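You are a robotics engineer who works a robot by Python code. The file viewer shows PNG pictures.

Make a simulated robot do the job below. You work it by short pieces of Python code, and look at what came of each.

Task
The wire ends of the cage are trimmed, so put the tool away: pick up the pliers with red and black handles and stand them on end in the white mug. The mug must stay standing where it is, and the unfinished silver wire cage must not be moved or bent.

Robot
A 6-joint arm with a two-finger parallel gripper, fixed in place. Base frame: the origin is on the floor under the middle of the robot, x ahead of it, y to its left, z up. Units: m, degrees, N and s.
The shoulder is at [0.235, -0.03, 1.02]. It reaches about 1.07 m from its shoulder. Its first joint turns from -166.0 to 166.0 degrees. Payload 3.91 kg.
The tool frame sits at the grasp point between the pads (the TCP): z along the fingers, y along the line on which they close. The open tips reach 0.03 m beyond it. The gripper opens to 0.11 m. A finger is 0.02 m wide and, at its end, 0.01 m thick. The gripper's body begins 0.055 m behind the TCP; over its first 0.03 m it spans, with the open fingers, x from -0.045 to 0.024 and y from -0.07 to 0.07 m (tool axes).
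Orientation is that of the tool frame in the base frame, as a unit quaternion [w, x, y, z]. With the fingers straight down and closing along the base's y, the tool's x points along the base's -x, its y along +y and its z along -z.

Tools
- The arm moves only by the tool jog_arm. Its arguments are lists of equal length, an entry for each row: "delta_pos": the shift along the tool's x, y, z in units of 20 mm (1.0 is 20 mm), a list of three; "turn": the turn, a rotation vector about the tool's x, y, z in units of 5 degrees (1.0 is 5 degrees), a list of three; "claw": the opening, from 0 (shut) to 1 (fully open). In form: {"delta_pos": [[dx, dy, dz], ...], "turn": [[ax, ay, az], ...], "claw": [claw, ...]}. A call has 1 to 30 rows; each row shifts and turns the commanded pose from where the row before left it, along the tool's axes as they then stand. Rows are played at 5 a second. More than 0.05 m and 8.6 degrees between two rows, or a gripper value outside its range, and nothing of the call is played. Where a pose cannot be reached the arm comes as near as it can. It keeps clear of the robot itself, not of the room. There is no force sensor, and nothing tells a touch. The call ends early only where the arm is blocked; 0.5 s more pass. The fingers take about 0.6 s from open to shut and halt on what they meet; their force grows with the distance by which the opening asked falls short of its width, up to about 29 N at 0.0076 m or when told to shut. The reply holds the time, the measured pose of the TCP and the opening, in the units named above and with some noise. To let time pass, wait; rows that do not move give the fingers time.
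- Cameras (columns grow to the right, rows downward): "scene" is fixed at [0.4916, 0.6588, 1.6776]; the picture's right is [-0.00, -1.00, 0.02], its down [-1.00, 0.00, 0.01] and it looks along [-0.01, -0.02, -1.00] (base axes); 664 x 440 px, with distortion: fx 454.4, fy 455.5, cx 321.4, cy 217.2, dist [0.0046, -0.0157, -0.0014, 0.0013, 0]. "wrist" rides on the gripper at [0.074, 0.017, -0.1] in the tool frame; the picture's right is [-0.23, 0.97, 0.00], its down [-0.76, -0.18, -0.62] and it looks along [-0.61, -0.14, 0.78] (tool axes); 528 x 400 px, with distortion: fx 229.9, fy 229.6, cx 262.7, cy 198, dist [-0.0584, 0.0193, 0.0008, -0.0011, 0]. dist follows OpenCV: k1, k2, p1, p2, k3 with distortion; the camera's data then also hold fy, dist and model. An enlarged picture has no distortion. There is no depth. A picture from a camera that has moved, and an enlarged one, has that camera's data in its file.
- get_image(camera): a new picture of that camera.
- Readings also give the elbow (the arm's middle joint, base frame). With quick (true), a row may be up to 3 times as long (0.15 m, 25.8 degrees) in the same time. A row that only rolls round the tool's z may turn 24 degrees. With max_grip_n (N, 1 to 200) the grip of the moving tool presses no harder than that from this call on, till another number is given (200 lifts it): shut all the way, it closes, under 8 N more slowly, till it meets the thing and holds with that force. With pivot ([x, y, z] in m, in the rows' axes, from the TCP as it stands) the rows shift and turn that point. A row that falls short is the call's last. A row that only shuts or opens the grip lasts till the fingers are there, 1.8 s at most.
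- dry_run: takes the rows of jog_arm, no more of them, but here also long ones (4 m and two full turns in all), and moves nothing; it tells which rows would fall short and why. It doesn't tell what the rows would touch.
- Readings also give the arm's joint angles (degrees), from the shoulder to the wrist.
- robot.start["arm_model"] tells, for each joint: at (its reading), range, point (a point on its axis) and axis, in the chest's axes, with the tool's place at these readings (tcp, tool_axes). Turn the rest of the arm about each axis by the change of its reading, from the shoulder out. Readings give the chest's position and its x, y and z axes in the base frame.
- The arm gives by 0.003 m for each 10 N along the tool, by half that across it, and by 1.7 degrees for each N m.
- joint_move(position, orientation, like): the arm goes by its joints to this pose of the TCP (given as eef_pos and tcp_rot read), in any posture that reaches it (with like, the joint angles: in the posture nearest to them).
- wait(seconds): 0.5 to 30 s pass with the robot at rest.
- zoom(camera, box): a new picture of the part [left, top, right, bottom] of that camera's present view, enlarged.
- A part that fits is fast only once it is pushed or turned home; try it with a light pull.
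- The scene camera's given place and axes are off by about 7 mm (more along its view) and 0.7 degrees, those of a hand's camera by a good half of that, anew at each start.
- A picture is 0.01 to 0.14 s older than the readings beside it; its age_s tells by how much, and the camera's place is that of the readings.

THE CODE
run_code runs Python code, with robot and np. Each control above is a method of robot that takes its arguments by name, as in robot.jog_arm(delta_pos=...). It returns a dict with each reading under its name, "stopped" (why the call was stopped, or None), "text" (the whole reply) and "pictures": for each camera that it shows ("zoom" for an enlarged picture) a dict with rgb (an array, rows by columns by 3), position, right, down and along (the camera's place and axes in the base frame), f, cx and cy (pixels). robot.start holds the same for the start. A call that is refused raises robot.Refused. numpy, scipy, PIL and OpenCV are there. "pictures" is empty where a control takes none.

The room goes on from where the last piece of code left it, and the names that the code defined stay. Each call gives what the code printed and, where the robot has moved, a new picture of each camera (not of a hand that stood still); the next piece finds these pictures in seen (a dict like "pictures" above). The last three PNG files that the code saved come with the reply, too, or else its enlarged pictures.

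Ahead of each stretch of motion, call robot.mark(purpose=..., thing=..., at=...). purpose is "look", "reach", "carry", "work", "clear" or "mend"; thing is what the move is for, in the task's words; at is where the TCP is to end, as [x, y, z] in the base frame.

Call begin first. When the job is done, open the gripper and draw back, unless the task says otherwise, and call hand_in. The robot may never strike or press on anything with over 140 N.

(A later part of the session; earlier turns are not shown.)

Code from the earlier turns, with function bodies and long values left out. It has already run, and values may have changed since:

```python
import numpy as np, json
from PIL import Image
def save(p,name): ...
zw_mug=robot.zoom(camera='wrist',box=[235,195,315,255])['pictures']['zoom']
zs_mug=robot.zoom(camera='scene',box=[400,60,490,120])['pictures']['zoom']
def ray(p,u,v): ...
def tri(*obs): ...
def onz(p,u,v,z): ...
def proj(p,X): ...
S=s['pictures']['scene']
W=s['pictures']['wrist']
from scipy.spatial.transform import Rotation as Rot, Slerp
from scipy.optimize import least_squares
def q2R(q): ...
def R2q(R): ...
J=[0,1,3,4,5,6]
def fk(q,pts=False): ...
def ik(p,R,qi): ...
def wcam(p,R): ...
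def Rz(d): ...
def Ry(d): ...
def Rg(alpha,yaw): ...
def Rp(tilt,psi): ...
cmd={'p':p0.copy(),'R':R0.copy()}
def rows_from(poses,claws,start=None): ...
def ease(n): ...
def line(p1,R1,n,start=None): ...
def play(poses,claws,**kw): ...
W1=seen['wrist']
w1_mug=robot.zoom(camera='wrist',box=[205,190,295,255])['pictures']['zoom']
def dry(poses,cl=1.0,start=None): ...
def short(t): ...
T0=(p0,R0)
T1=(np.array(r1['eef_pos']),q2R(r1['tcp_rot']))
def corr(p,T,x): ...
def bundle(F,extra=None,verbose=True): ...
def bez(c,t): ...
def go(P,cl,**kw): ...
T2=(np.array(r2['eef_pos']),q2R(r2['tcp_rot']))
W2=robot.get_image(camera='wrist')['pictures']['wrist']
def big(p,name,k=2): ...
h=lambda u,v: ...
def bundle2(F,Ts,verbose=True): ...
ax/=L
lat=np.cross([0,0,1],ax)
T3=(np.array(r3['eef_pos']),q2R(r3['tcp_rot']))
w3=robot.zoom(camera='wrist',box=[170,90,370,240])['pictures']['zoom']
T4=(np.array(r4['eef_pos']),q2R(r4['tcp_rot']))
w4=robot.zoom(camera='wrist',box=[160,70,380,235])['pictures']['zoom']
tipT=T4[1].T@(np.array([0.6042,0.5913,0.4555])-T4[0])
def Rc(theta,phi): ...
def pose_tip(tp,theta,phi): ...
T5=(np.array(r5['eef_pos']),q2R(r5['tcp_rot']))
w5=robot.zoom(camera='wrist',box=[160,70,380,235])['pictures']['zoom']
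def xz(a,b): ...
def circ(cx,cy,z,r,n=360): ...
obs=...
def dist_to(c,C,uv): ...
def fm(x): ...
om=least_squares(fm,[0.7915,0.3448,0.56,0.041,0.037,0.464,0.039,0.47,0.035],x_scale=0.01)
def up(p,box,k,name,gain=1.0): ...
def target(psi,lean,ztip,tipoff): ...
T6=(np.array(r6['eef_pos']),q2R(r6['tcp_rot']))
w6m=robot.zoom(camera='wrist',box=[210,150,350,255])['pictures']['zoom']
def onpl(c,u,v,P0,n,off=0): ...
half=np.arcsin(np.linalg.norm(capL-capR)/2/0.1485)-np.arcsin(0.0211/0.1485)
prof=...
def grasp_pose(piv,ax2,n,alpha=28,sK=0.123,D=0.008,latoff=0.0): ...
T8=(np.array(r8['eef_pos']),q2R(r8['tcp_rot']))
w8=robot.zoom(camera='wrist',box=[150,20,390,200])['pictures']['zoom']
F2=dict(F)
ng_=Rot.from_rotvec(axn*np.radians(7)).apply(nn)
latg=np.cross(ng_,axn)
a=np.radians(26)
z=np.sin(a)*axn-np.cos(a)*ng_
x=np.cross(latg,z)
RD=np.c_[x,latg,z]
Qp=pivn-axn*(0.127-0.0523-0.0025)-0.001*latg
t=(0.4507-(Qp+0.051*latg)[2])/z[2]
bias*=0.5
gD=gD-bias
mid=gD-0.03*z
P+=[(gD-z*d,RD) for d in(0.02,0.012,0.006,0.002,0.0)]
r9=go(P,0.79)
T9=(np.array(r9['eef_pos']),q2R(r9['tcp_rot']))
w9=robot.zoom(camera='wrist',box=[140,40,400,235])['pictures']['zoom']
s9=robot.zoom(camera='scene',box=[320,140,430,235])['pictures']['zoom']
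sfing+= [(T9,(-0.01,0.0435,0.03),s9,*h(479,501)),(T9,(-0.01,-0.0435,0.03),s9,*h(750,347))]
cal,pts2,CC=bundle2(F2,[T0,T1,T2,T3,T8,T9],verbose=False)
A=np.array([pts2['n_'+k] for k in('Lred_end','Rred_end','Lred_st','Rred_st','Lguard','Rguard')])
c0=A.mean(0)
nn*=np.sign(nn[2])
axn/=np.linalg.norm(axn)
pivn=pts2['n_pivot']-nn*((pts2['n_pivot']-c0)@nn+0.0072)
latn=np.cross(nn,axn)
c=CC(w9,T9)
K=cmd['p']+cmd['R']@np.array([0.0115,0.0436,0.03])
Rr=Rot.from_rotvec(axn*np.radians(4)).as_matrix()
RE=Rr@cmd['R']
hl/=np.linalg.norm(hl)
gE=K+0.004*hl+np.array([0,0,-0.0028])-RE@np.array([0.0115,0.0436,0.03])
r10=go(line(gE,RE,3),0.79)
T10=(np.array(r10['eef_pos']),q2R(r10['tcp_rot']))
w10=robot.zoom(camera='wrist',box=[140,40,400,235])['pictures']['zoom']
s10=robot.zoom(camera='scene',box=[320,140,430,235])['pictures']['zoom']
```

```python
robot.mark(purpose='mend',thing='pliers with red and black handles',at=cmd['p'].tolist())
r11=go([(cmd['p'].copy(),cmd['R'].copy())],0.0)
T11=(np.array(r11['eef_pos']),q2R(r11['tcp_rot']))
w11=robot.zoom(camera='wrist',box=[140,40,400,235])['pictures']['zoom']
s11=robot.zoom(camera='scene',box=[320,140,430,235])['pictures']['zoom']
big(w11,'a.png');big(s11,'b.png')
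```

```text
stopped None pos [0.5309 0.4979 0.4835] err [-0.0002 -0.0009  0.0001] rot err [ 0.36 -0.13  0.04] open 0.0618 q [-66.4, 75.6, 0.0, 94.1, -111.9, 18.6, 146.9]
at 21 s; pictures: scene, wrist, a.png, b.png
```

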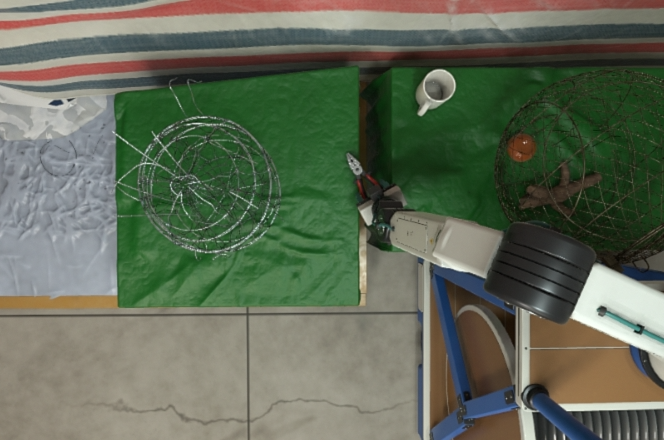

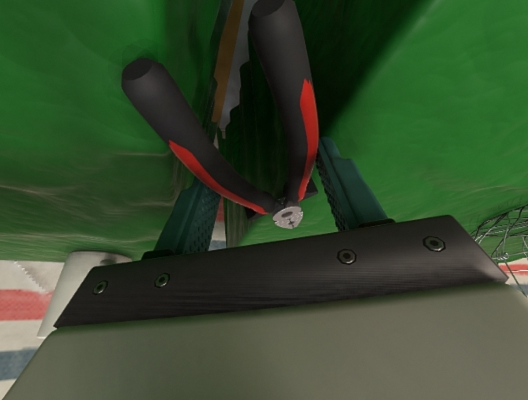

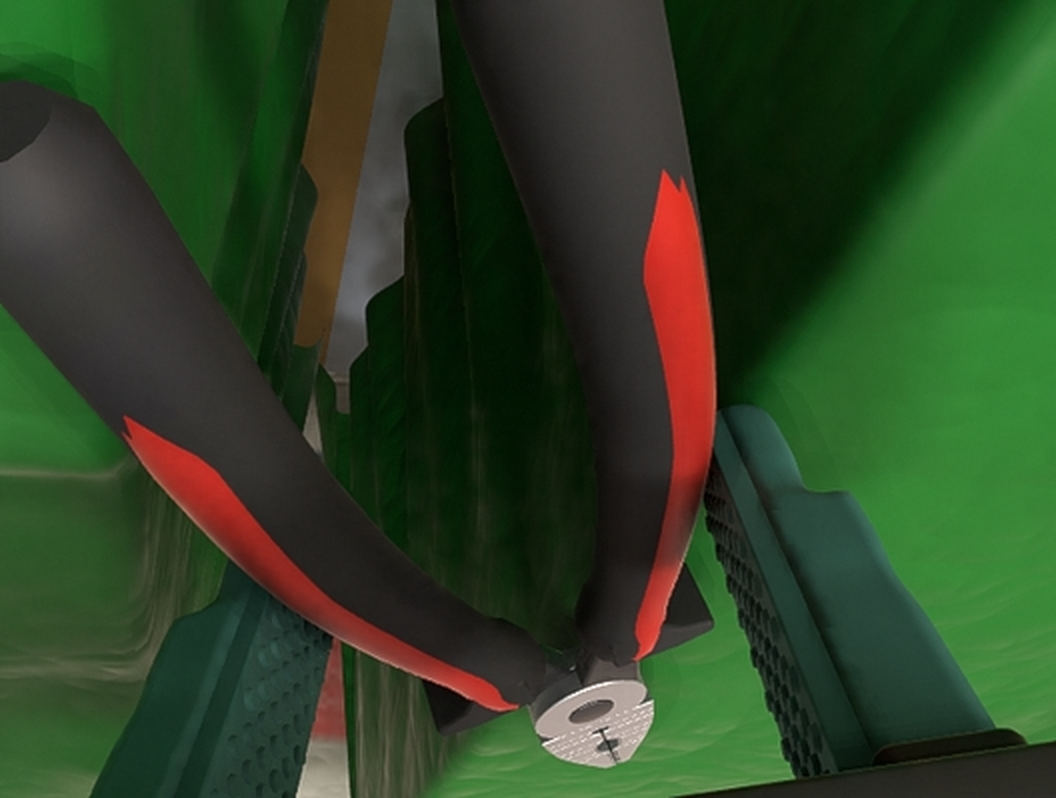

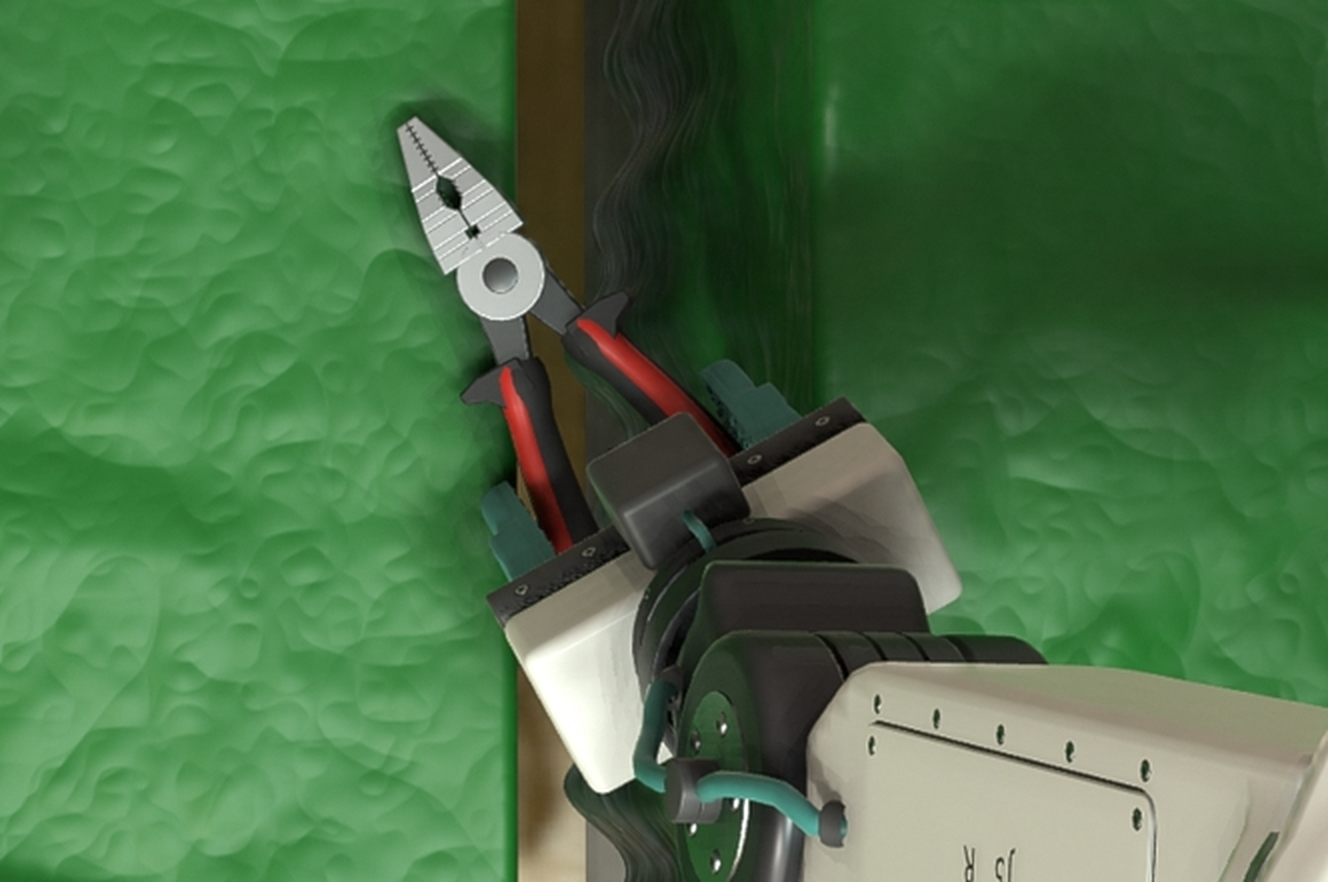

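```python
# model of the closed pliers: origin at the tip on the mid-plane, x toward the jaws, y left, z up
tip0=pts2['tip'].copy();tip0[2]=0.4557
Rm=np.c_[ax,lat,[0,0,1]]
model={k:Rm.T@(pts2[k]-tip0) for k in('Lred_end','Rred_end','Lred_st','Rred_st','pivot','tip','Lcap','Rcap','Lguard_top','Rguard_top')}
for k,v in model.items(): print(k,v)
def wc(p,T): return corr(p,T,cal[:12])
def inhand(T,obs,x0):
    def f(x):
        R=Rot.from_rotvec(x[3:]).as_matrix();r=[]
        for c,k,uv,sg in obs:
            X=T[0]+T[1]@(x[:3]+R@model[k]);r+=list((proj(c,X)-uv)/c['f']/sg)
        return np.array(r)
    o=least_squares(f,x0,x_scale=0.01);print('res',np.abs(o.fun).max().round(2),'cost',o.cost.round(2));return o.x
cw=wc(w11,T11);cs=corr(s11,None,cal[:12])
ob=[(cw,k,h(*uv),0.003) for k,uv in dict(Lred_end=(674,174),Rred_end=(123,424),Lred_st=(638,660),Rred_st=(518,707),pivot=(591,711),tip=(603,767),Lguard_top=(711,625),Rguard_top=(443,734)).items()]
ob+=[(cs,k,h(*uv),0.001) for k,uv in dict(Lred_st=(505,367),Rred_st=(578,322),pivot=(500,275),tip=(406,122),Lguard_top=(462,396),Rguard_top=(626,295)).items()]
W11=seen['wrist'];ob+=[(wc(W11,T11),'Rcap',(137.5,69),0.005)]
x0=np.r_[tipT,Rot.from_matrix(T4[1].T@Rm).as_rotvec()]
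xh=inhand(T11,ob,x0);Rh=Rot.from_rotvec(xh[3:]).as_matrix();print(xh[:3],Rh)
def report(xh):
    Rh=Rot.from_rotvec(xh[3:]).as_matrix()
    for s_,w_ in prof[7:12]:
        print(s_,xh[:3]+Rh@[-s_,w_-0.0075,0],xh[:3]+Rh@[-s_,-w_+0.0075,0])
    print('roll mismatch',np.degrees(np.arcsin(Rh[1,2])),'yaw',np.degrees(np.arcsin(Rh[1,0])))
report(xh)
print('world',T11[0]+T11[1]@xh[:3],T11[1]@Rh)
```

```text
Lred_end [-0.1774  0.0277  0.0073]
Rred_end [-0.1777 -0.0268  0.0078]
Lred_st [-0.0756  0.0128  0.0074]
Rred_st [-0.0759 -0.0124  0.0075]
pivot [-0.0522 -0.      0.0052]
tip [0.     0.     0.0029]
Lcap [-0.2007  0.0212  0.0006]
Rcap [-0.2002 -0.0208  0.    ]
Lguard_top [-0.0764  0.028   0.0072]
Rguard_top [-0.0764 -0.028   0.0071]
res 4.12 cost 14.83
[-0.1047  0.0058  0.0754] [[-0.8857  0.1334 -0.4447]
 [ 0.0391  0.9759  0.2147]
 [ 0.4626  0.1728 -0.8695]]
0.12 [0.0046 0.0233 0.0238] [-0.0015 -0.021   0.0159]
0.125 [0.0091 0.0239 0.0216] [ 0.0028 -0.022   0.0135]
0.13 [0.0136 0.0244 0.0194] [ 0.0072 -0.0229  0.011 ]
0.135 [0.0181 0.0247 0.0172] [ 0.0115 -0.0237  0.0086]
0.14 [0.0226 0.0249 0.0149] [ 0.0159 -0.0242  0.0062]
roll mismatch 12.398834987807142 yaw 2.243071716592699
world [0.6394 0.5628 0.4571] [[ 0.8548 -0.5109 -0.0905]
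 [ 0.515   0.8141  0.2685]
 [-0.0635 -0.2762  0.959 ]]
at 21 s; pictures: none, as the robot has not moved
```

```python
def pl_pose(p,R,xh): return p+R@xh[:3],R@Rot.from_rotvec(xh[3:]).as_matrix()
def tool_pose(tp,Rp_,xh):
    R=Rp_@Rot.from_rotvec(xh[3:]).as_matrix().T;return np.array(tp,float)-R@xh[:3],R
tpa,Rpa=pl_pose(cmd['p'],cmd['R'],xh)
Rpb=Rz(52)@Ry(55);sl=Slerp([0,1],Rot.from_matrix([Rpa,Rpb]))
P=[tool_pose(bez([tpa,tpa+[0,0,0.055],[0.635,0.47,0.50],[0.64,0.385,0.50]],t),sl(min(t,1)**1.3).as_matrix(),xh) for t in ease(13)]
q=np.array(r11['joint angles'])[J]
for p,R in P:
    q,e=ik(p,R,q);tp_,Rp_=pl_pose(p,R,xh)
    print(p,q.round(),'tip',tp_,'rf',p+R@[0.01,-0.041,0.03],'Rcap',tp_+Rp_@model['Rcap'])
print(dry(P,0.0))
```

```text
[0.5317 0.498  0.4929] [ -66.   74.   95. -108.   17.  143.] tip [0.6395 0.5629 0.4637] rf [0.5549 0.4616 0.4643] Rcap [0.4797 0.4426 0.4867]
[0.5331 0.4951 0.5056] [ -65.   73.   96. -103.   15.  137.] tip [0.6394 0.5603 0.4721] rf [0.5556 0.4584 0.4768] Rcap [0.4813 0.4393 0.5018]
[0.5352 0.4892 0.52  ] [-64.  70.  97. -94.  13. 126.] tip [0.6392 0.5547 0.4804] rf [0.5568 0.4522 0.491 ] Rcap [0.4839 0.4328 0.5197]
[0.5382 0.4797 0.535 ] [-63.  68.  99. -76.  10. 105.] tip [0.6388 0.5455 0.4877] rf [0.5587 0.4422 0.5058] Rcap [0.4879 0.4227 0.5393]
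[0.5425 0.4667 0.5497] [-61.  66. 100. -46.  10.  73.] tip [0.6384 0.5323 0.4935] rf [0.5616 0.4285 0.5204] Rcap [0.4935 0.4091 0.5593]
[0.5481 0.4505 0.5634] [-58.  64. 100. -19.  12.  42.] tip [0.6381 0.5156 0.4974] rf [0.5656 0.4116 0.5341] Rcap [0.5012 0.3925 0.5789]
[0.5551 0.4321 0.5757] [-56.  63. 101.  -3.  17.  23.] tip [0.6378 0.496  0.4998] rf [0.5709 0.3923 0.5465] Rcap [0.5109 0.3739 0.5973]
[0.5633 0.4125 0.5862] [-53.  62. 100.   4.  23.  13.] tip [0.6377 0.4747 0.5008] rf [0.5774 0.3718 0.5574] Rcap [0.5225 0.3545 0.614 ]
[0.5726 0.393  0.595 ] [-50.  62.  99.   7.  30.   6.] tip [0.6378 0.4529 0.501 ] rf [0.585  0.3514 0.5668] Rcap [0.5356 0.3354 0.6286]
[0.5823 0.3747 0.6021] [-48.  62.  98.   8.  37.   2.] tip [0.6381 0.4319 0.5007] rf [0.5932 0.3322 0.5746] Rcap [0.5495 0.3179 0.6409]
[0.5919 0.3586 0.6077] [-45.  62.  96.   8.  43.  -1.] tip [0.6387 0.4129 0.5003] rf [0.6015 0.3153 0.581 ] Rcap [0.5633 0.3027 0.6509]
[0.6006 0.3454 0.6119] [-44.  63.  94.   7.  48.  -4.] tip [0.6394 0.397  0.5001] rf [0.6091 0.3015 0.5859] Rcap [0.5757 0.2905 0.6586]
[0.6075 0.3357 0.6149] [-42.  64.  92.   7.  52.  -5.] tip [0.64  0.385 0.5  ] rf [0.6153 0.2912 0.5895] Rcap [0.5857 0.2817 0.664 ]
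every row is in reach
at 21 s; pictures: scene, wrist
```

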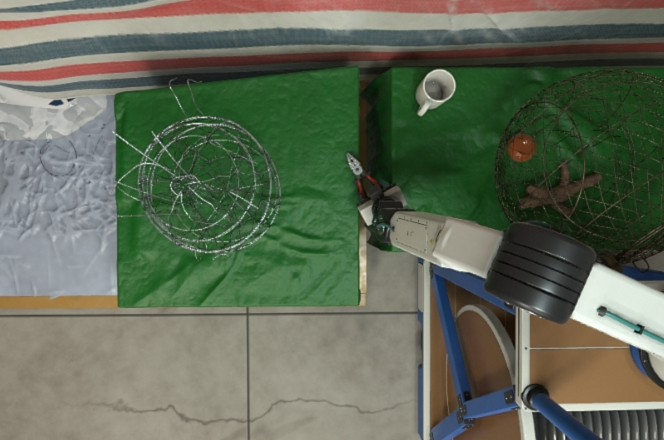

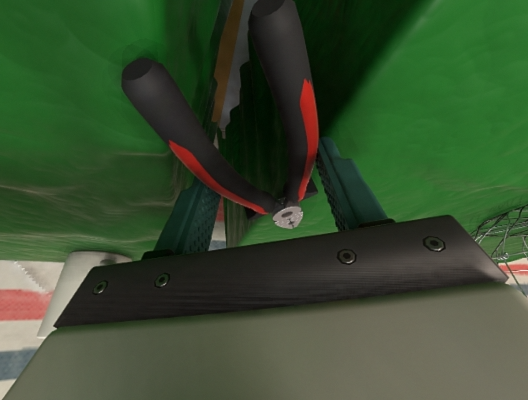

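```python
def retime(fn,q,dq=12,dp=0.022,dr=6,N=120,extra=0):
    ts=np.linspace(0,1,N+1);Ps=[fn(t) for t in ts];Q=[]
    for p,R in Ps: q,e=ik(p,R,q);Q.append(q)
    w=[max(np.abs(Q[i+1]-Q[i]).max()/dq,np.linalg.norm(Ps[i+1][0]-Ps[i][0])/dp,np.degrees(Rot.from_matrix(Ps[i+1][1]@Ps[i][1].T).magnitude())/dr) for i in range(N)]
    cw_=np.r_[0,np.cumsum(w)];n=int(np.ceil(cw_[-1]))+2+extra
    v=np.ones(n);v[0]=v[-1]=0.35;v[1]=v[-2]=0.7;u=np.cumsum(v)/v.sum()
    return [fn(min(1,t)) for t in np.interp(u*cw_[-1],cw_,ts)]
fn=lambda t: tool_pose(bez([tpa,tpa+[0,0,0.055],[0.635,0.47,0.50],[0.64,0.39,0.50]],t),sl(min(t,1)**1.2).as_matrix(),xh)
P=retime(fn,np.array(r11['joint angles'])[J],dq=14);print(len(P))
robot.mark(purpose='mend',thing='pliers with red and black handles',at=P[-1][0].tolist())
r12=go(P,0.0)
T12=(np.array(r12['eef_pos']),q2R(r12['tcp_rot']))
w12=robot.zoom(camera='wrist',box=[140,40,400,235])['pictures']['zoom']
big(w12,'a.png')
```

```text
17
stopped None pos [0.6069 0.3394 0.6147] err [-0.0006 -0.0013 -0.0002] rot err [-0.04  0.04  0.02] open 0.0607 q [-42.6, 64.5, 0.0, 91.3, 7.0, 52.7, -4.9]
at 25 s; pictures: scene, wrist, a.png
```

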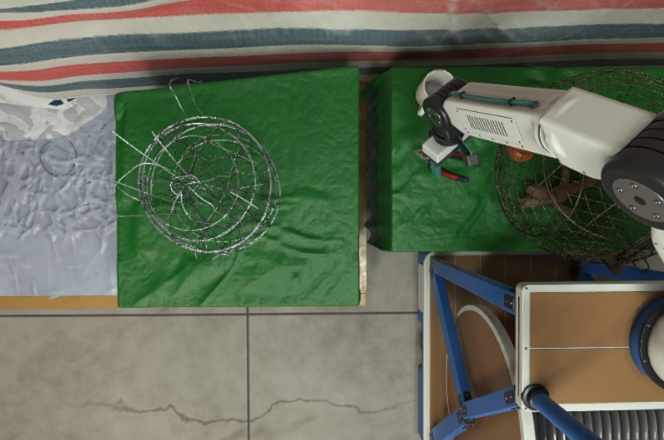

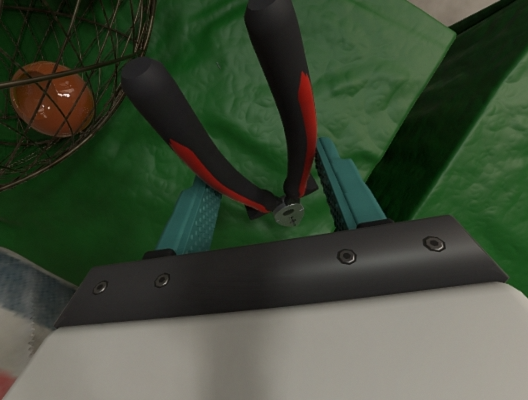

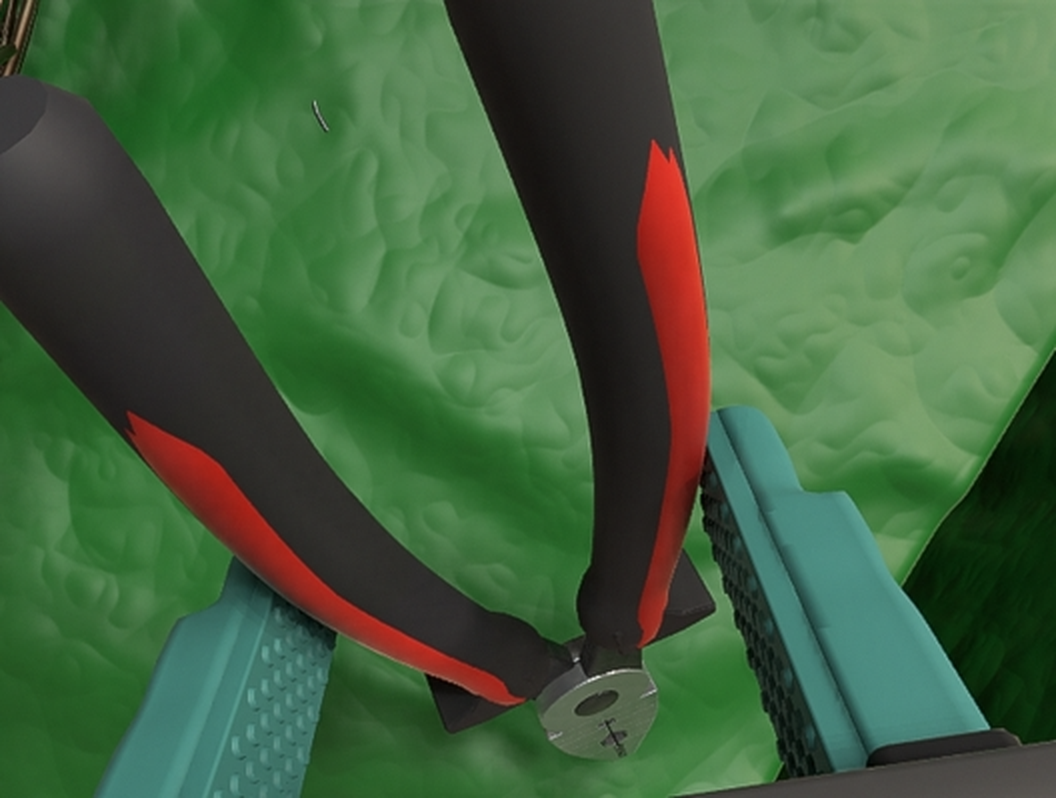

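```python
cw=wc(w12,T12);W12=seen['wrist']
ob=[(cw,k,h(*uv),0.003) for k,uv in dict(Lred_end=(662,145),Rred_end=(127,420),Lred_st=(642,647),Rred_st=(526,701),pivot=(597,703),tip=(617,757),Lguard_top=(714,610),Rguard_top=(450,732)).items()]
ob+=[(wc(W12,T12),'Rcap',(136.5,68),0.005)]
xh2=inhand(T12,ob,xh);print(xh2);report(xh2)
cw=wc(w11,T11)
ob=[(cw,k,h(*uv),0.003) for k,uv in dict(Lred_end=(674,174),Rred_end=(123,424),Lred_st=(638,660),Rred_st=(518,707),pivot=(591,711),tip=(603,767),Lguard_top=(711,625),Rguard_top=(443,734)).items()]+[(wc(W11,T11),'Rcap',(137.5,69),0.005)]
xh1=inhand(T11,ob,xh);print(xh1);report(xh1)
for nm,c,T in(('11',w11,T11),('12',w12,T12),('6',w6m,T6)): print(nm,T[1].T@(c['position']-T[0]),T[1].T@c['along'])
# mug from the view above it
c6=wc(w6m,T6)
obs2=[(k,corr(p,None,cal[:12]) if T is None else CC(p,T),uv) for (k,_,uv),(p,T) in zip(obs,[(zs_mug,None),(zs_mug,None),(w1_mug,T1),(w1_mug,T1),(zs_mug,None),(w1_mug,T1),(zw_mug,T0),(zs_mug,None)])]
obs=obs2+[('ro',c6,[h(610,222),h(700,252),h(775,335),h(806,440),h(790,540),h(740,615),h(692,648)]),('fl',c6,[h(630,335),h(690,362),h(738,420),h(756,480),h(742,545),h(700,598)])]
om=least_squares(fm,om.x,x_scale=0.01);print(om.x,om.fun.round(1))
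```

```text
res 2.28 cost 5.1
[-0.1048  0.0062  0.0771 -0.1587 -2.6469 -0.3277]
0.12 [0.0052 0.0215 0.0262] [-0.0024 -0.0224  0.017 ]
0.125 [0.0098 0.0219 0.024 ] [ 0.0019 -0.0234  0.0145]
0.13 [0.0143 0.0223 0.0219] [ 0.0062 -0.0244  0.0121]
0.135 [0.0188 0.0226 0.0197] [ 0.0106 -0.0252  0.0096]
0.14 [0.0233 0.0228 0.0175] [ 0.0149 -0.0259  0.0072]
roll mismatch 14.874746545518393 yaw 3.1992430459074948
res 4.13 cost 13.77
[-0.1046  0.0059  0.0753 -0.1224 -2.6494 -0.275 ]
0.12 [0.0047 0.0233 0.0236] [-0.0014 -0.021   0.0157]
0.125 [0.0092 0.0239 0.0214] [ 0.0029 -0.022   0.0133]
0.13 [0.0137 0.0244 0.0192] [ 0.0073 -0.0228  0.0108]
0.135 [0.0182 0.0248 0.017 ] [ 0.0116 -0.0236  0.0084]
0.14 [0.0227 0.025  0.0147] [ 0.016  -0.0242  0.006 ]
roll mismatch 12.393461880291905 yaw 2.2348921642483823
11 [ 0.072   0.0177 -0.1005] [-0.607  -0.1413  0.7821]
12 [ 0.0707  0.0155 -0.1   ] [-0.6061 -0.1409  0.7828]
6 [ 0.0739  0.0159 -0.1018] [-0.6039 -0.1422  0.7843]
[0.7913 0.3437 0.5608 0.0398 0.0361 0.4709 0.0386 0.4721 0.033 ] [ 4.  -3.1 -2.8  4.1  3.1 -3.1 -2.6  3.3 -1.5  2.2  2.3 -1.9 -1.2  2.4
 -4.2  1.6  0.2  3.7  0.6 -2.1 -4.   0.7 -0.1 -0.4 -2.2  1.5 -0.9 -2.4
 -1.1  1.   7.   5.8  0.4 -2.7 -3.5 -3.7 -5.1  6.5  3.6  0.3 -0.3 -2.7
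 -4.4]
at 25 s; pictures: none, as the robot has not moved
```

```python
views=[(W,T0),(W1,T1),(W2,T2),(w3,T3),(w4,T4),(w5,T5),(w6m,T6),(w8,T8),(w9,T9),(w10,T10),(w11,T11),(w12,T12)]
cp=np.mean([T[1].T@(c['position']-T[0]) for c,T in views],0)
cR=Rot.from_matrix([T[1].T@np.c_[c['right'],c['down'],c['along']] for c,T in views]).mean().as_matrix()
print(cp)
def wfix(p,T):
    c=dict(p);c['position']=T[0]+T[1]@cp;c['right'],c['down'],c['along']=(T[1]@cR).T;return corr(c,T,cal[:12])
def fit_hand(w,T,d,extra=[]):
    cw=wfix(w,T);return inhand(T,[(cw,k,h(*uv),0.003) for k,uv in d.items()]+extra,xh)
xh2=fit_hand(w12,T12,dict(Lred_end=(662,145),Rred_end=(127,420),Lred_st=(642,647),Rred_st=(526,701),pivot=(597,703),tip=(617,757),Lguard_top=(714,610),Rguard_top=(450,732)),[(wfix(W12,T12),'Rcap',(136.5,68),0.005)]);print(xh2);report(xh2)
for c6 in (wc(w6m,T6),wfix(w6m,T6)):
    uvs=[h(610,222),h(700,252),h(775,335),h(806,440),h(790,540),h(740,615),h(692,648)]
    o6=least_squares(lambda x:[dist_to(c6,circ(x[0],x[1],x[2],0.04,60),uv) for uv in uvs]+[(x[2]-0.561)/0.002],[0.791,0.344,0.561],x_scale=.01);print(o6.x,o6.fun.round(1))
M=np.array([0.7908,0.3432]);zr=0.562
psi=-82;hd=np.array([np.cos(np.radians(psi)),np.sin(np.radians(psi)),0])
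Rpc=Rz(psi+180)@Ry(84)
tpb,Rpb=pl_pose(cmd['p'],cmd['R'],xh2);tpc=np.r_[M,zr+0.018]-0.003*hd
sl=Slerp([0,1],Rot.from_matrix([Rpb,Rpc]))
fn=lambda t: tool_pose(bez([tpb,tpb+[0.01,-0.01,0.07],[0.72,0.355,0.61],tpc],t),sl(min(t*1.1,1)).as_matrix(),xh2)
P=retime(fn,np.array(r12['joint angles'])[J],dq=10,dp=0.026,dr=6);print(len(P))
for p,R in P: print(p,pl_pose(p,R,xh2)[0])
print(dry(P+[tool_pose(np.r_[M,0.47],Rpc,xh2)],0.0),P[-1][1])
```

```text
[ 0.0724  0.0168 -0.1005]
res 2.28 cost 5.09
[-0.1031  0.0074  0.0765 -0.1587 -2.6469 -0.3291]
0.12 [0.0069 0.0227 0.0257] [-0.0007 -0.0211  0.0165]
0.125 [0.0114 0.0231 0.0236] [ 0.0036 -0.0222  0.014 ]
0.13 [0.016  0.0235 0.0214] [ 0.0079 -0.0231  0.0115]
0.135 [0.0205 0.0238 0.0192] [ 0.0122 -0.024   0.0091]
0.14 [0.025 0.024 0.017] [ 0.0166 -0.0247  0.0067]
roll mismatch 14.931033804806582 yaw 3.183983878861713
[0.7923 0.342  0.5631] [ 0.5  1.4 -1.1 -1.   0.3  1.3  0.   1.1]
[0.7912 0.3429 0.5624] [ 0.2  1.3 -1.  -0.9  0.4  1.1 -0.3  0.7]
12
[0.6106 0.341  0.6228] [0.6387 0.3889 0.5067]
[0.618  0.3416 0.6381] [0.6423 0.3865 0.52  ]
[0.6311 0.3423 0.6585] [0.6503 0.3824 0.5377]
[0.6469 0.343  0.6763] [0.6613 0.3779 0.5533]
[0.6647 0.3439 0.6914] [0.6747 0.373  0.5665]
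[0.6842 0.3451 0.7034] [0.6903 0.3679 0.5769]
[0.7051 0.3466 0.7121] [0.7077 0.3629 0.5845]
[0.7268 0.3487 0.7172] [0.7265 0.358  0.5889]
[0.7489 0.3514 0.7186] [0.7464 0.3536 0.59  ]
[0.7712 0.3548 0.716 ] [0.7669 0.3497 0.5875]
[0.7872 0.3539 0.7115] [0.7825 0.3472 0.5831]
[0.795  0.3528 0.7084] [0.7904 0.3462 0.58  ]
every row is in reach [[-0.0924 -0.9917 -0.0892]
 [-0.5428  0.1252 -0.8305]
 [ 0.8348 -0.0283 -0.5498]]
at 25 s; pictures: scene, wrist
```

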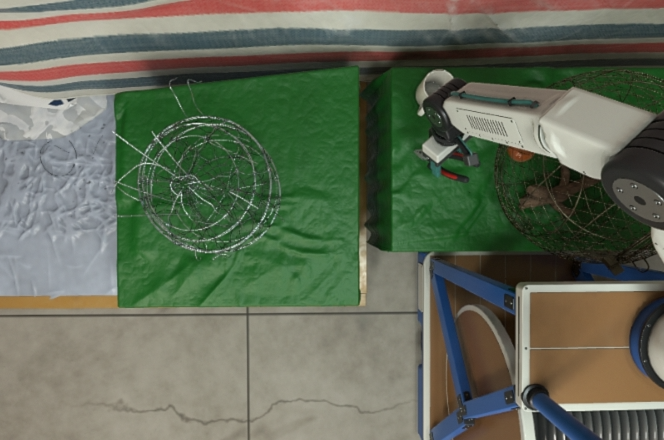

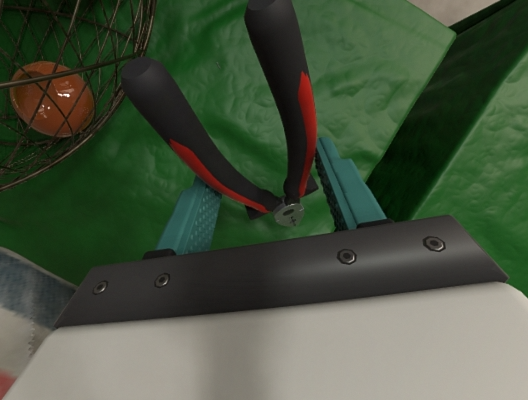

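```python
robot.mark(purpose='carry',thing='pliers with red and black handles',at=P[-1][0].tolist())
r13=go(P,0.0)
T13=(np.array(r13['eef_pos']),q2R(r13['tcp_rot']))
w13=robot.zoom(camera='wrist',box=[140,40,400,235])['pictures']['zoom']
w13m=robot.zoom(camera='wrist',box=[220,155,350,253])['pictures']['zoom']
big(w13,'a.png');big(w13m,'b.png')
```

```text
stopped None pos [0.7955 0.3519 0.7045] err [ 0.0005 -0.0009 -0.0039] rot err [ 0.22 -0.03  0.07] open 0.0607 q [-43.6, 81.3, 0.0, 45.7, -33.2, 100.0, -29.6]
at 28 s; pictures: scene, wrist, a.png, b.png
```

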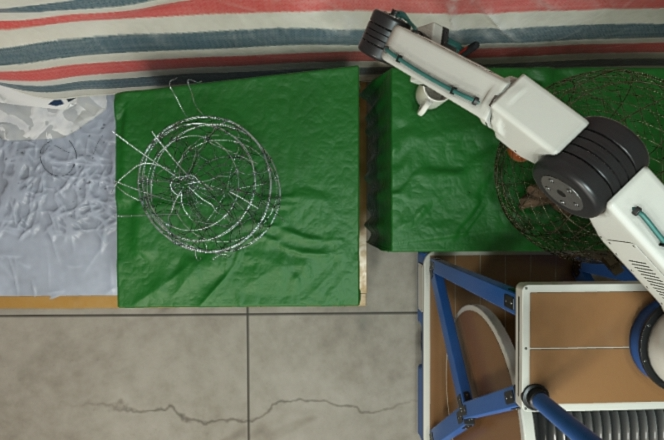

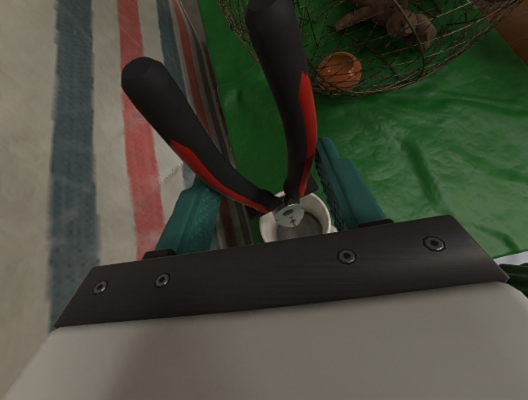

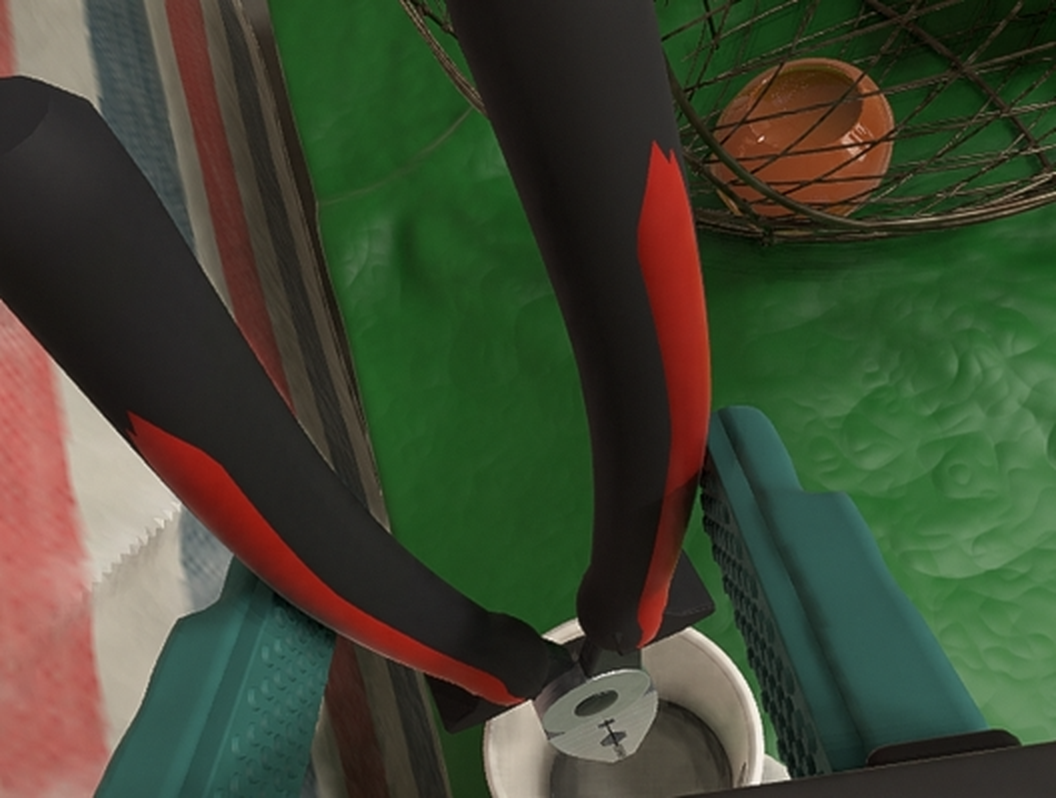

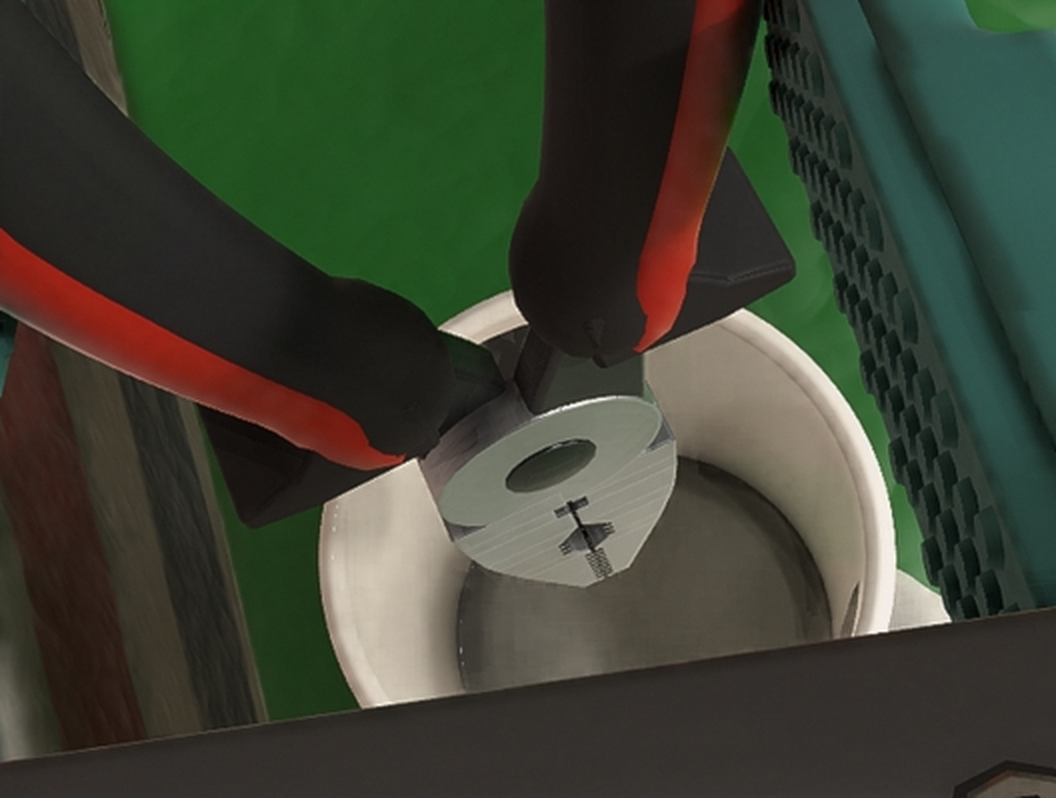

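```python
xh3=fit_hand(w13,T13,dict(Lred_end=(663,145),Rred_end=(127,420)),[(wfix(w13m,T13),k,h(*uv),0.003) for k,uv in dict(Lred_st=(638,351),Rred_st=(407,459),pivot=(551,465),tip=(607,578),Lguard_top=(794,272),Rguard_top=(249,526)).items()]+[(wfix(seen['wrist'],T13),'Rcap',(136.5,68),0.005)]);print(xh3)
c13=wfix(w13m,T13)
uvs=[h(445,323),h(508,291),h(750,311),h(830,379),h(880,465),h(896,550),h(889,628),h(323,510),h(319,580),h(335,655),h(360,705)]
o13=least_squares(lambda x:[dist_to(c13,circ(x[0],x[1],x[2],0.04,90),uv) for uv in uvs],[0.791,0.344,0.561],x_scale=.01);print('rim',o13.x,o13.fun.round(1))
uvf=[h(680,457),h(745,485),h(800,540),h(828,600),h(831,635),h(470,565),h(457,620),h(465,688)]
for zf_ in(0.468,0.472,0.476):
    of=least_squares(lambda x:[dist_to(c13,circ(x[0],x[1],zf_,x[2],90),uv) for uv in uvf],[0.791,0.344,0.034],x_scale=.01);print('floor',zf_,of.x,of.fun.round(1))
tp_,Rp_=pl_pose(*T13,xh3);print('tip',tp_,Rp_,'guard',tp_+Rp_@[-0.076,0,0])
```

```text
res 1.61 cost 2.95
[-0.1033  0.0077  0.0763 -0.16   -2.6488 -0.3271]
rim [0.791  0.3417 0.562 ] [ 0.2  0.3  0.1 -0.6 -0.2 -0.1  0.6 -0.2  0.1  0.1 -0.3]
floor 0.468 [0.7916 0.3408 0.0347] [ 0.1 -0.4 -0.4  0.7 -0.1  0.5  0.1 -0.5]
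floor 0.472 [0.7915 0.3414 0.0343] [ 0.1 -0.4 -0.4  0.7 -0.1  0.5  0.1 -0.5]
floor 0.476 [0.7914 0.342  0.0339] [ 0.1 -0.4 -0.4  0.7 -0.1  0.5  0.1 -0.5]
tip [0.7907 0.346  0.5761] [[-0.0155 -0.9903 -0.1383]
 [ 0.1091 -0.1392  0.9842]
 [-0.9939  0.0001  0.1102]] guard [0.7919 0.3377 0.6516]
at 28 s; pictures: none, as the robot has not moved
```

```python
M=np.array([0.7912,0.3416]);sag=T13[0]-cmd['p'];sag[:2]*=0.5
Rerr=T13[1]@cmd['R'].T
tpc,Rpc=pl_pose(cmd['p'],cmd['R'],xh3)
Rpd=Rz(psi+180)@Ry(82.3);tpd=np.r_[M,0.4725]+0.0005*hd-sag
sl=Slerp([0,1],Rot.from_matrix([Rpc,Rpd]))
P=[]
for t in [0.04,0.13,0.26,0.41,0.56,0.70,0.81,0.89,0.945,0.98,1.0]:
    u=max(0,(t-0.5)/0.5);tp_=tpc+(tpd-tpc)*np.array([t,t,t]);P.append(tool_pose(tp_,sl(min(1,u)).as_matrix(),xh3))
for p,R in P[::2]:
    a_,b_=pl_pose(p+sag,R,xh3);gd=a_+b_@[-0.076,0,0];print(a_,'guard off',(gd[:2]-M)@hd[:2],(gd[:2]-M)@b_[:2,1],gd[2],'finger z',min((p+sag+R@[-0.01,y,0.03])[2] for y in(-.045,.045)))
robot.mark(purpose='carry',thing='pliers with red and black handles',at=P[-1][0].tolist())
r14=go(P,0.0)
T14=(np.array(r14['eef_pos']),q2R(r14['tcp_rot']))
w14=robot.zoom(camera='wrist',box=[140,40,400,235])['pictures']['zoom']
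w14m=robot.zoom(camera='wrist',box=[205,135,365,255])['pictures']['zoom']
big(w14,'a.png');big(w14m,'b.png')
```

```text
[0.7904 0.3458 0.572 ] guard off 0.0038151345729020795 9.104270882488822e-05 0.6475398754781729 finger z 0.6742385262862071
[0.7906 0.3447 0.5492] guard off 0.0049102929346093995 5.025602005981233e-05 0.6247441743658569 finger z 0.6514428251738911
[0.7909 0.3433 0.5181] guard off 0.006654718390590773 4.670481924234071e-06 0.5936318271311524 finger z 0.6203458824851016
[0.7911 0.342  0.4922] guard off 0.00894415591621918 1.3080918011949415e-06 0.56760488357711 finger z 0.5943797384811561
[0.7912 0.3414 0.4782] guard off 0.010179725712883577 2.6988456864616415e-07 0.5535443130812517 finger z 0.5803497260338426
[0.7913 0.3411 0.4725] guard off 0.010682950091790211 1.0716827293455156e-16 0.5478147231783276 finger z 0.5746321280147019
stopped None pos [0.7957 0.3453 0.604 ] err [-0.0006  0.0009 -0.0009] rot err [ 0.09  0.34 -0.02] open 0.0606 q [-43.0, 94.2, 0.0, 32.8, -32.4, 98.9, -30.4]
at 31 s; pictures: scene, wrist, a.png, b.png
```

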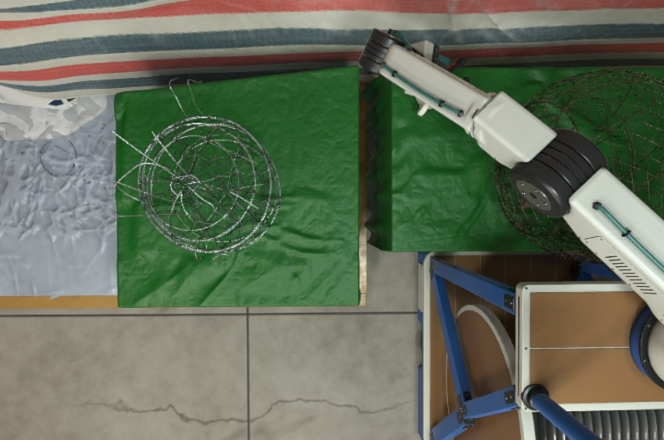

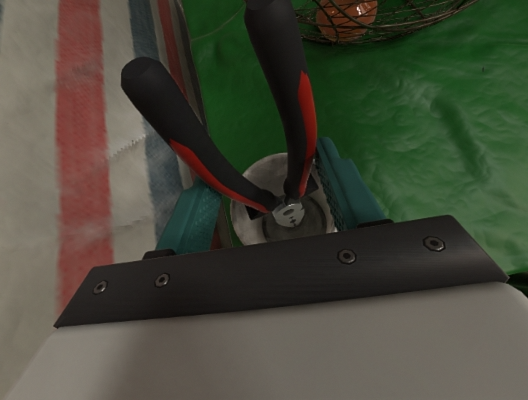

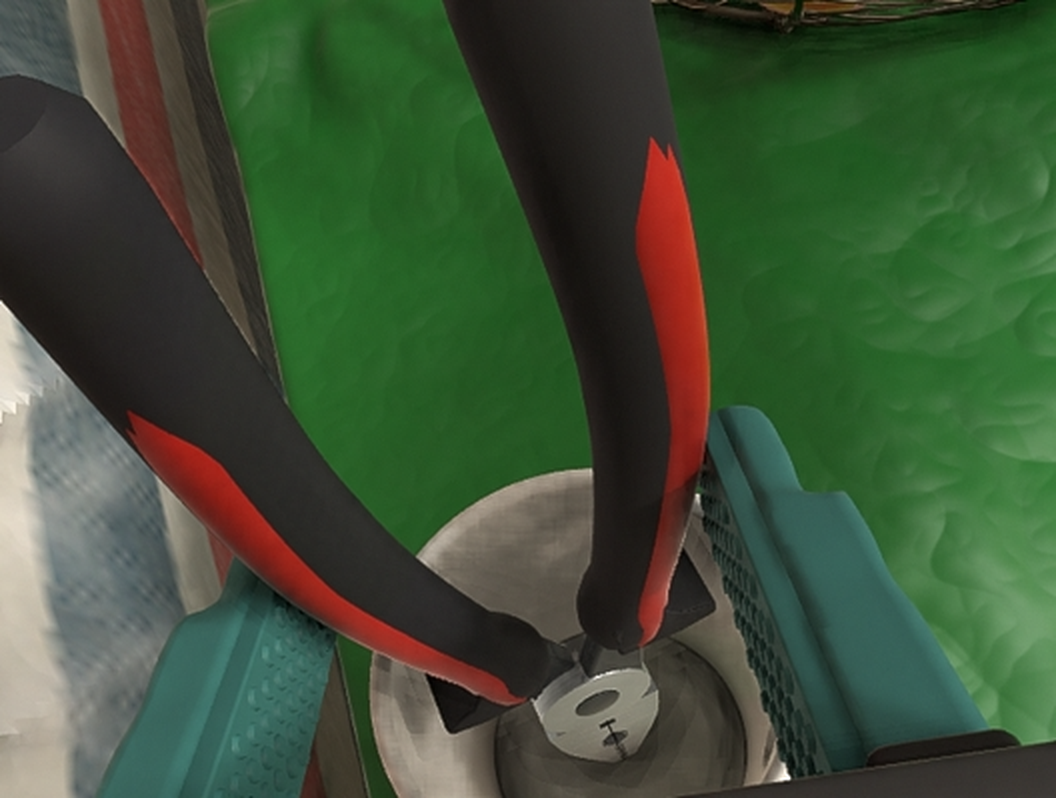

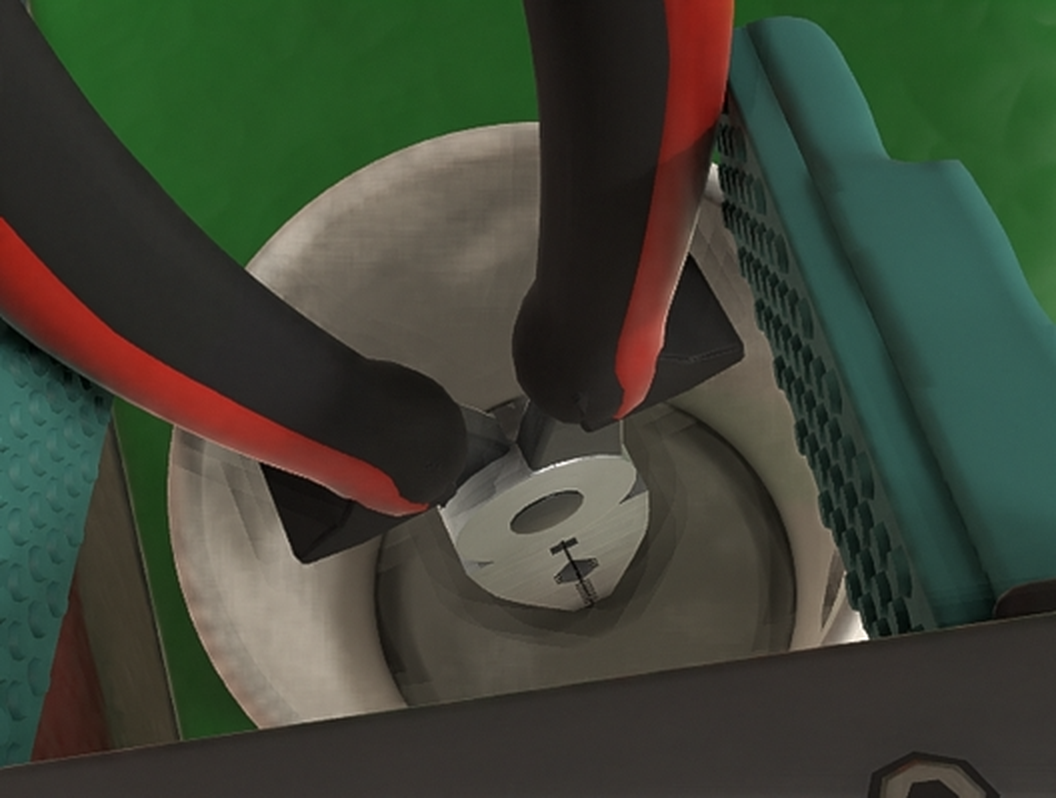

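```python
c14=wfix(w14m,T14)
uvg=[h(672,404),h(730,447),h(775,510),h(796,590),h(793,645),h(382,535),h(375,600),h(385,660),h(408,705)]
uvr=[h(246,266),h(320,195),h(420,141),h(530,122),h(173,430),h(167,510),h(190,620),h(258,727)]
o14=least_squares(lambda x:[dist_to(c14,circ(x[0],x[1],x[2],0.04,90),uv) for uv in uvr],[0.791,0.344,0.561],x_scale=.01);print('rim',o14.x,o14.fun.round(1))
for r_ in(0.0338,0.0343,0.0348):
    of=least_squares(lambda x:[dist_to(c14,circ(x[0],x[1],x[2],r_,90),uv) for uv in uvg],[0.791,0.344,0.472],x_scale=.01);print('floor',r_,of.x,of.fun.round(1))
tp_,Rp_=pl_pose(*T14,xh3);print('tip',tp_,'guard',tp_+Rp_@[-0.076,0,0])
```

```text
rim [0.79   0.3421 0.5621] [-0.  -0.1  0.7 -0.4 -0.5  0.1  0.5 -0.2]
floor 0.0338 [0.7904 0.3428 0.477 ] [ 0.9 -0.9 -1.  -0.1  1.2  0.7 -0.2  0.  -0.7]
floor 0.0343 [0.7905 0.3421 0.4734] [ 0.9 -0.9 -1.  -0.1  1.2  0.7 -0.2  0.  -0.7]
floor 0.0348 [0.7907 0.3415 0.4698] [ 0.9 -0.9 -1.  -0.1  1.2  0.7 -0.2  0.  -0.7]
tip [0.7897 0.3427 0.4755] guard [0.7916 0.3325 0.5508]
at 31 s; pictures: none, as the robot has not moved
```

```python
robot.mark(purpose='clear',thing='pliers with red and black handles',at=cmd['p'].tolist())
r15=go([(cmd['p'].copy(),cmd['R'].copy())]*3,[0.60,0.75,1.0])
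T15=(np.array(r15['eef_pos']),q2R(r15['tcp_rot']))
w15=robot.zoom(camera='wrist',box=[100,0,440,255])['pictures']['zoom']
big(w15,'a.png')
```

```text
stopped None pos [0.7963 0.3446 0.6016] err [ 0.      0.0002 -0.0033] rot err [ 0.09  0.34 -0.02] open 0.11 q [-43.0, 94.1, 0.0, 33.2, -32.4, 98.6, -30.3]
at 33 s; pictures: scene, wrist, a.png
```

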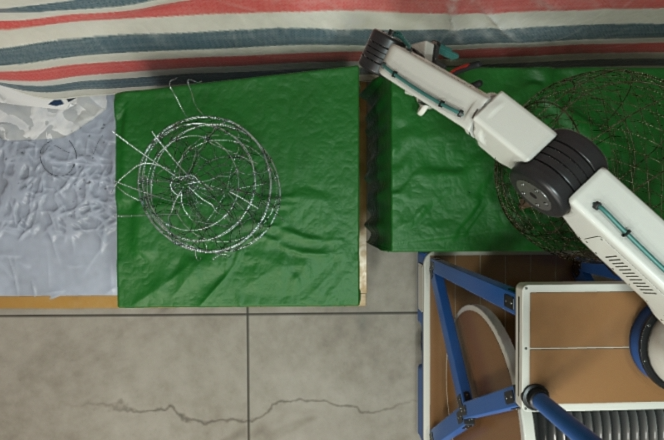

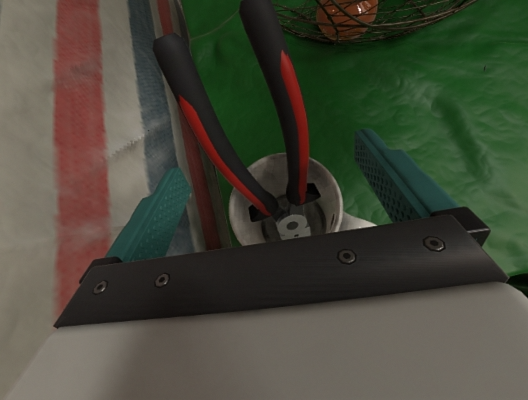

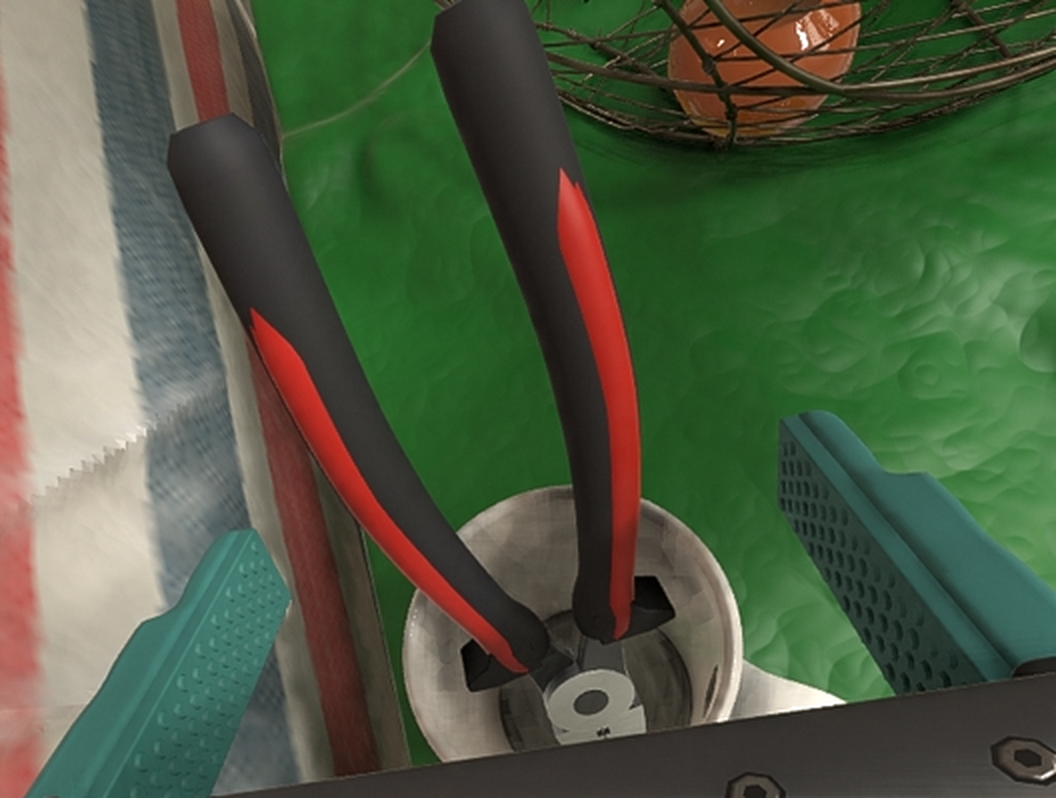

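```python
c15=wfix(w15,T15)
ob=[(c15,k,h(*uv),0.003) for k,uv in dict(Lred_end=(569,175),Rred_end=(251,314),Lred_st=(616,637),Rred_st=(526,670),pivot=(592,705),Lguard_top=(675,612),Rguard_top=(470,688),Rcap=(203,123)).items()]
xr=inhand(T15,ob,xh3);tp_,Rp_=pl_pose(*T15,xr);print('tip',tp_,Rp_,'lean',np.degrees(np.arccos(-Rp_[2,0])))
uvr=[h(457,530),h(510,495),h(565,485),h(660,503),h(715,560),h(743,640),h(731,715),h(412,600),h(402,660),h(412,715),h(436,758)]
o15=least_squares(lambda x:[dist_to(c15,circ(x[0],x[1],x[2],0.04,90),uv) for uv in uvr],[0.791,0.344,0.561],x_scale=.01);print('rim',o15.x,o15.fun.round(1))
```

```text
res 2.02 cost 7.75
tip [0.79   0.3717 0.4753] [[-0.0253 -0.9982 -0.0538]
 [ 0.4826 -0.0593  0.8739]
 [-0.8755 -0.0039  0.4832]] lean 28.89541718668229
rim [0.7914 0.3421 0.5623] [ 0.1  0.9 -0.3  1.1 -1.3 -0.4  0.6 -0.7 -0.5  0.   0.5]
at 33 s; pictures: none, as the robot has not moved
```

```python
pa=cmd['p'].copy();Ra=cmd['R'].copy();pe=np.array([0.69,0.42,0.74])
P=[(bez([pa,pa-0.085*Ra[:,2]+[-0.005,0,0.02],[0.75,0.42,0.715],pe],t),Ra) for t in ease(9)]
robot.mark(purpose='clear',thing='pliers with red and black handles',at=pe.tolist())
r16=go(P,1.0)
if r16:
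    s16=robot.zoom(camera='scene',box=[395,40,505,130])['pictures']['zoom'];big(s16,'a.png')
    S16=robot.get_image(camera='scene')['pictures']['scene']
    both=np.hstack([S['rgb'][60:280,100:300],S16['rgb'][60:280,100:300]]);Image.fromarray(both).resize((1200,660),Image.LANCZOS).save('b.png')
```

```text
stopped None pos [0.6891 0.4184 0.7364] err [-0.0009 -0.0016 -0.0036] rot err [0.15 0.2  0.23] open 0.11 q [-52.5, 73.3, 0.0, 57.5, -25.4, 98.9, -22.0]
at 35 s; pictures: scene, wrist, a.png, b.png
```

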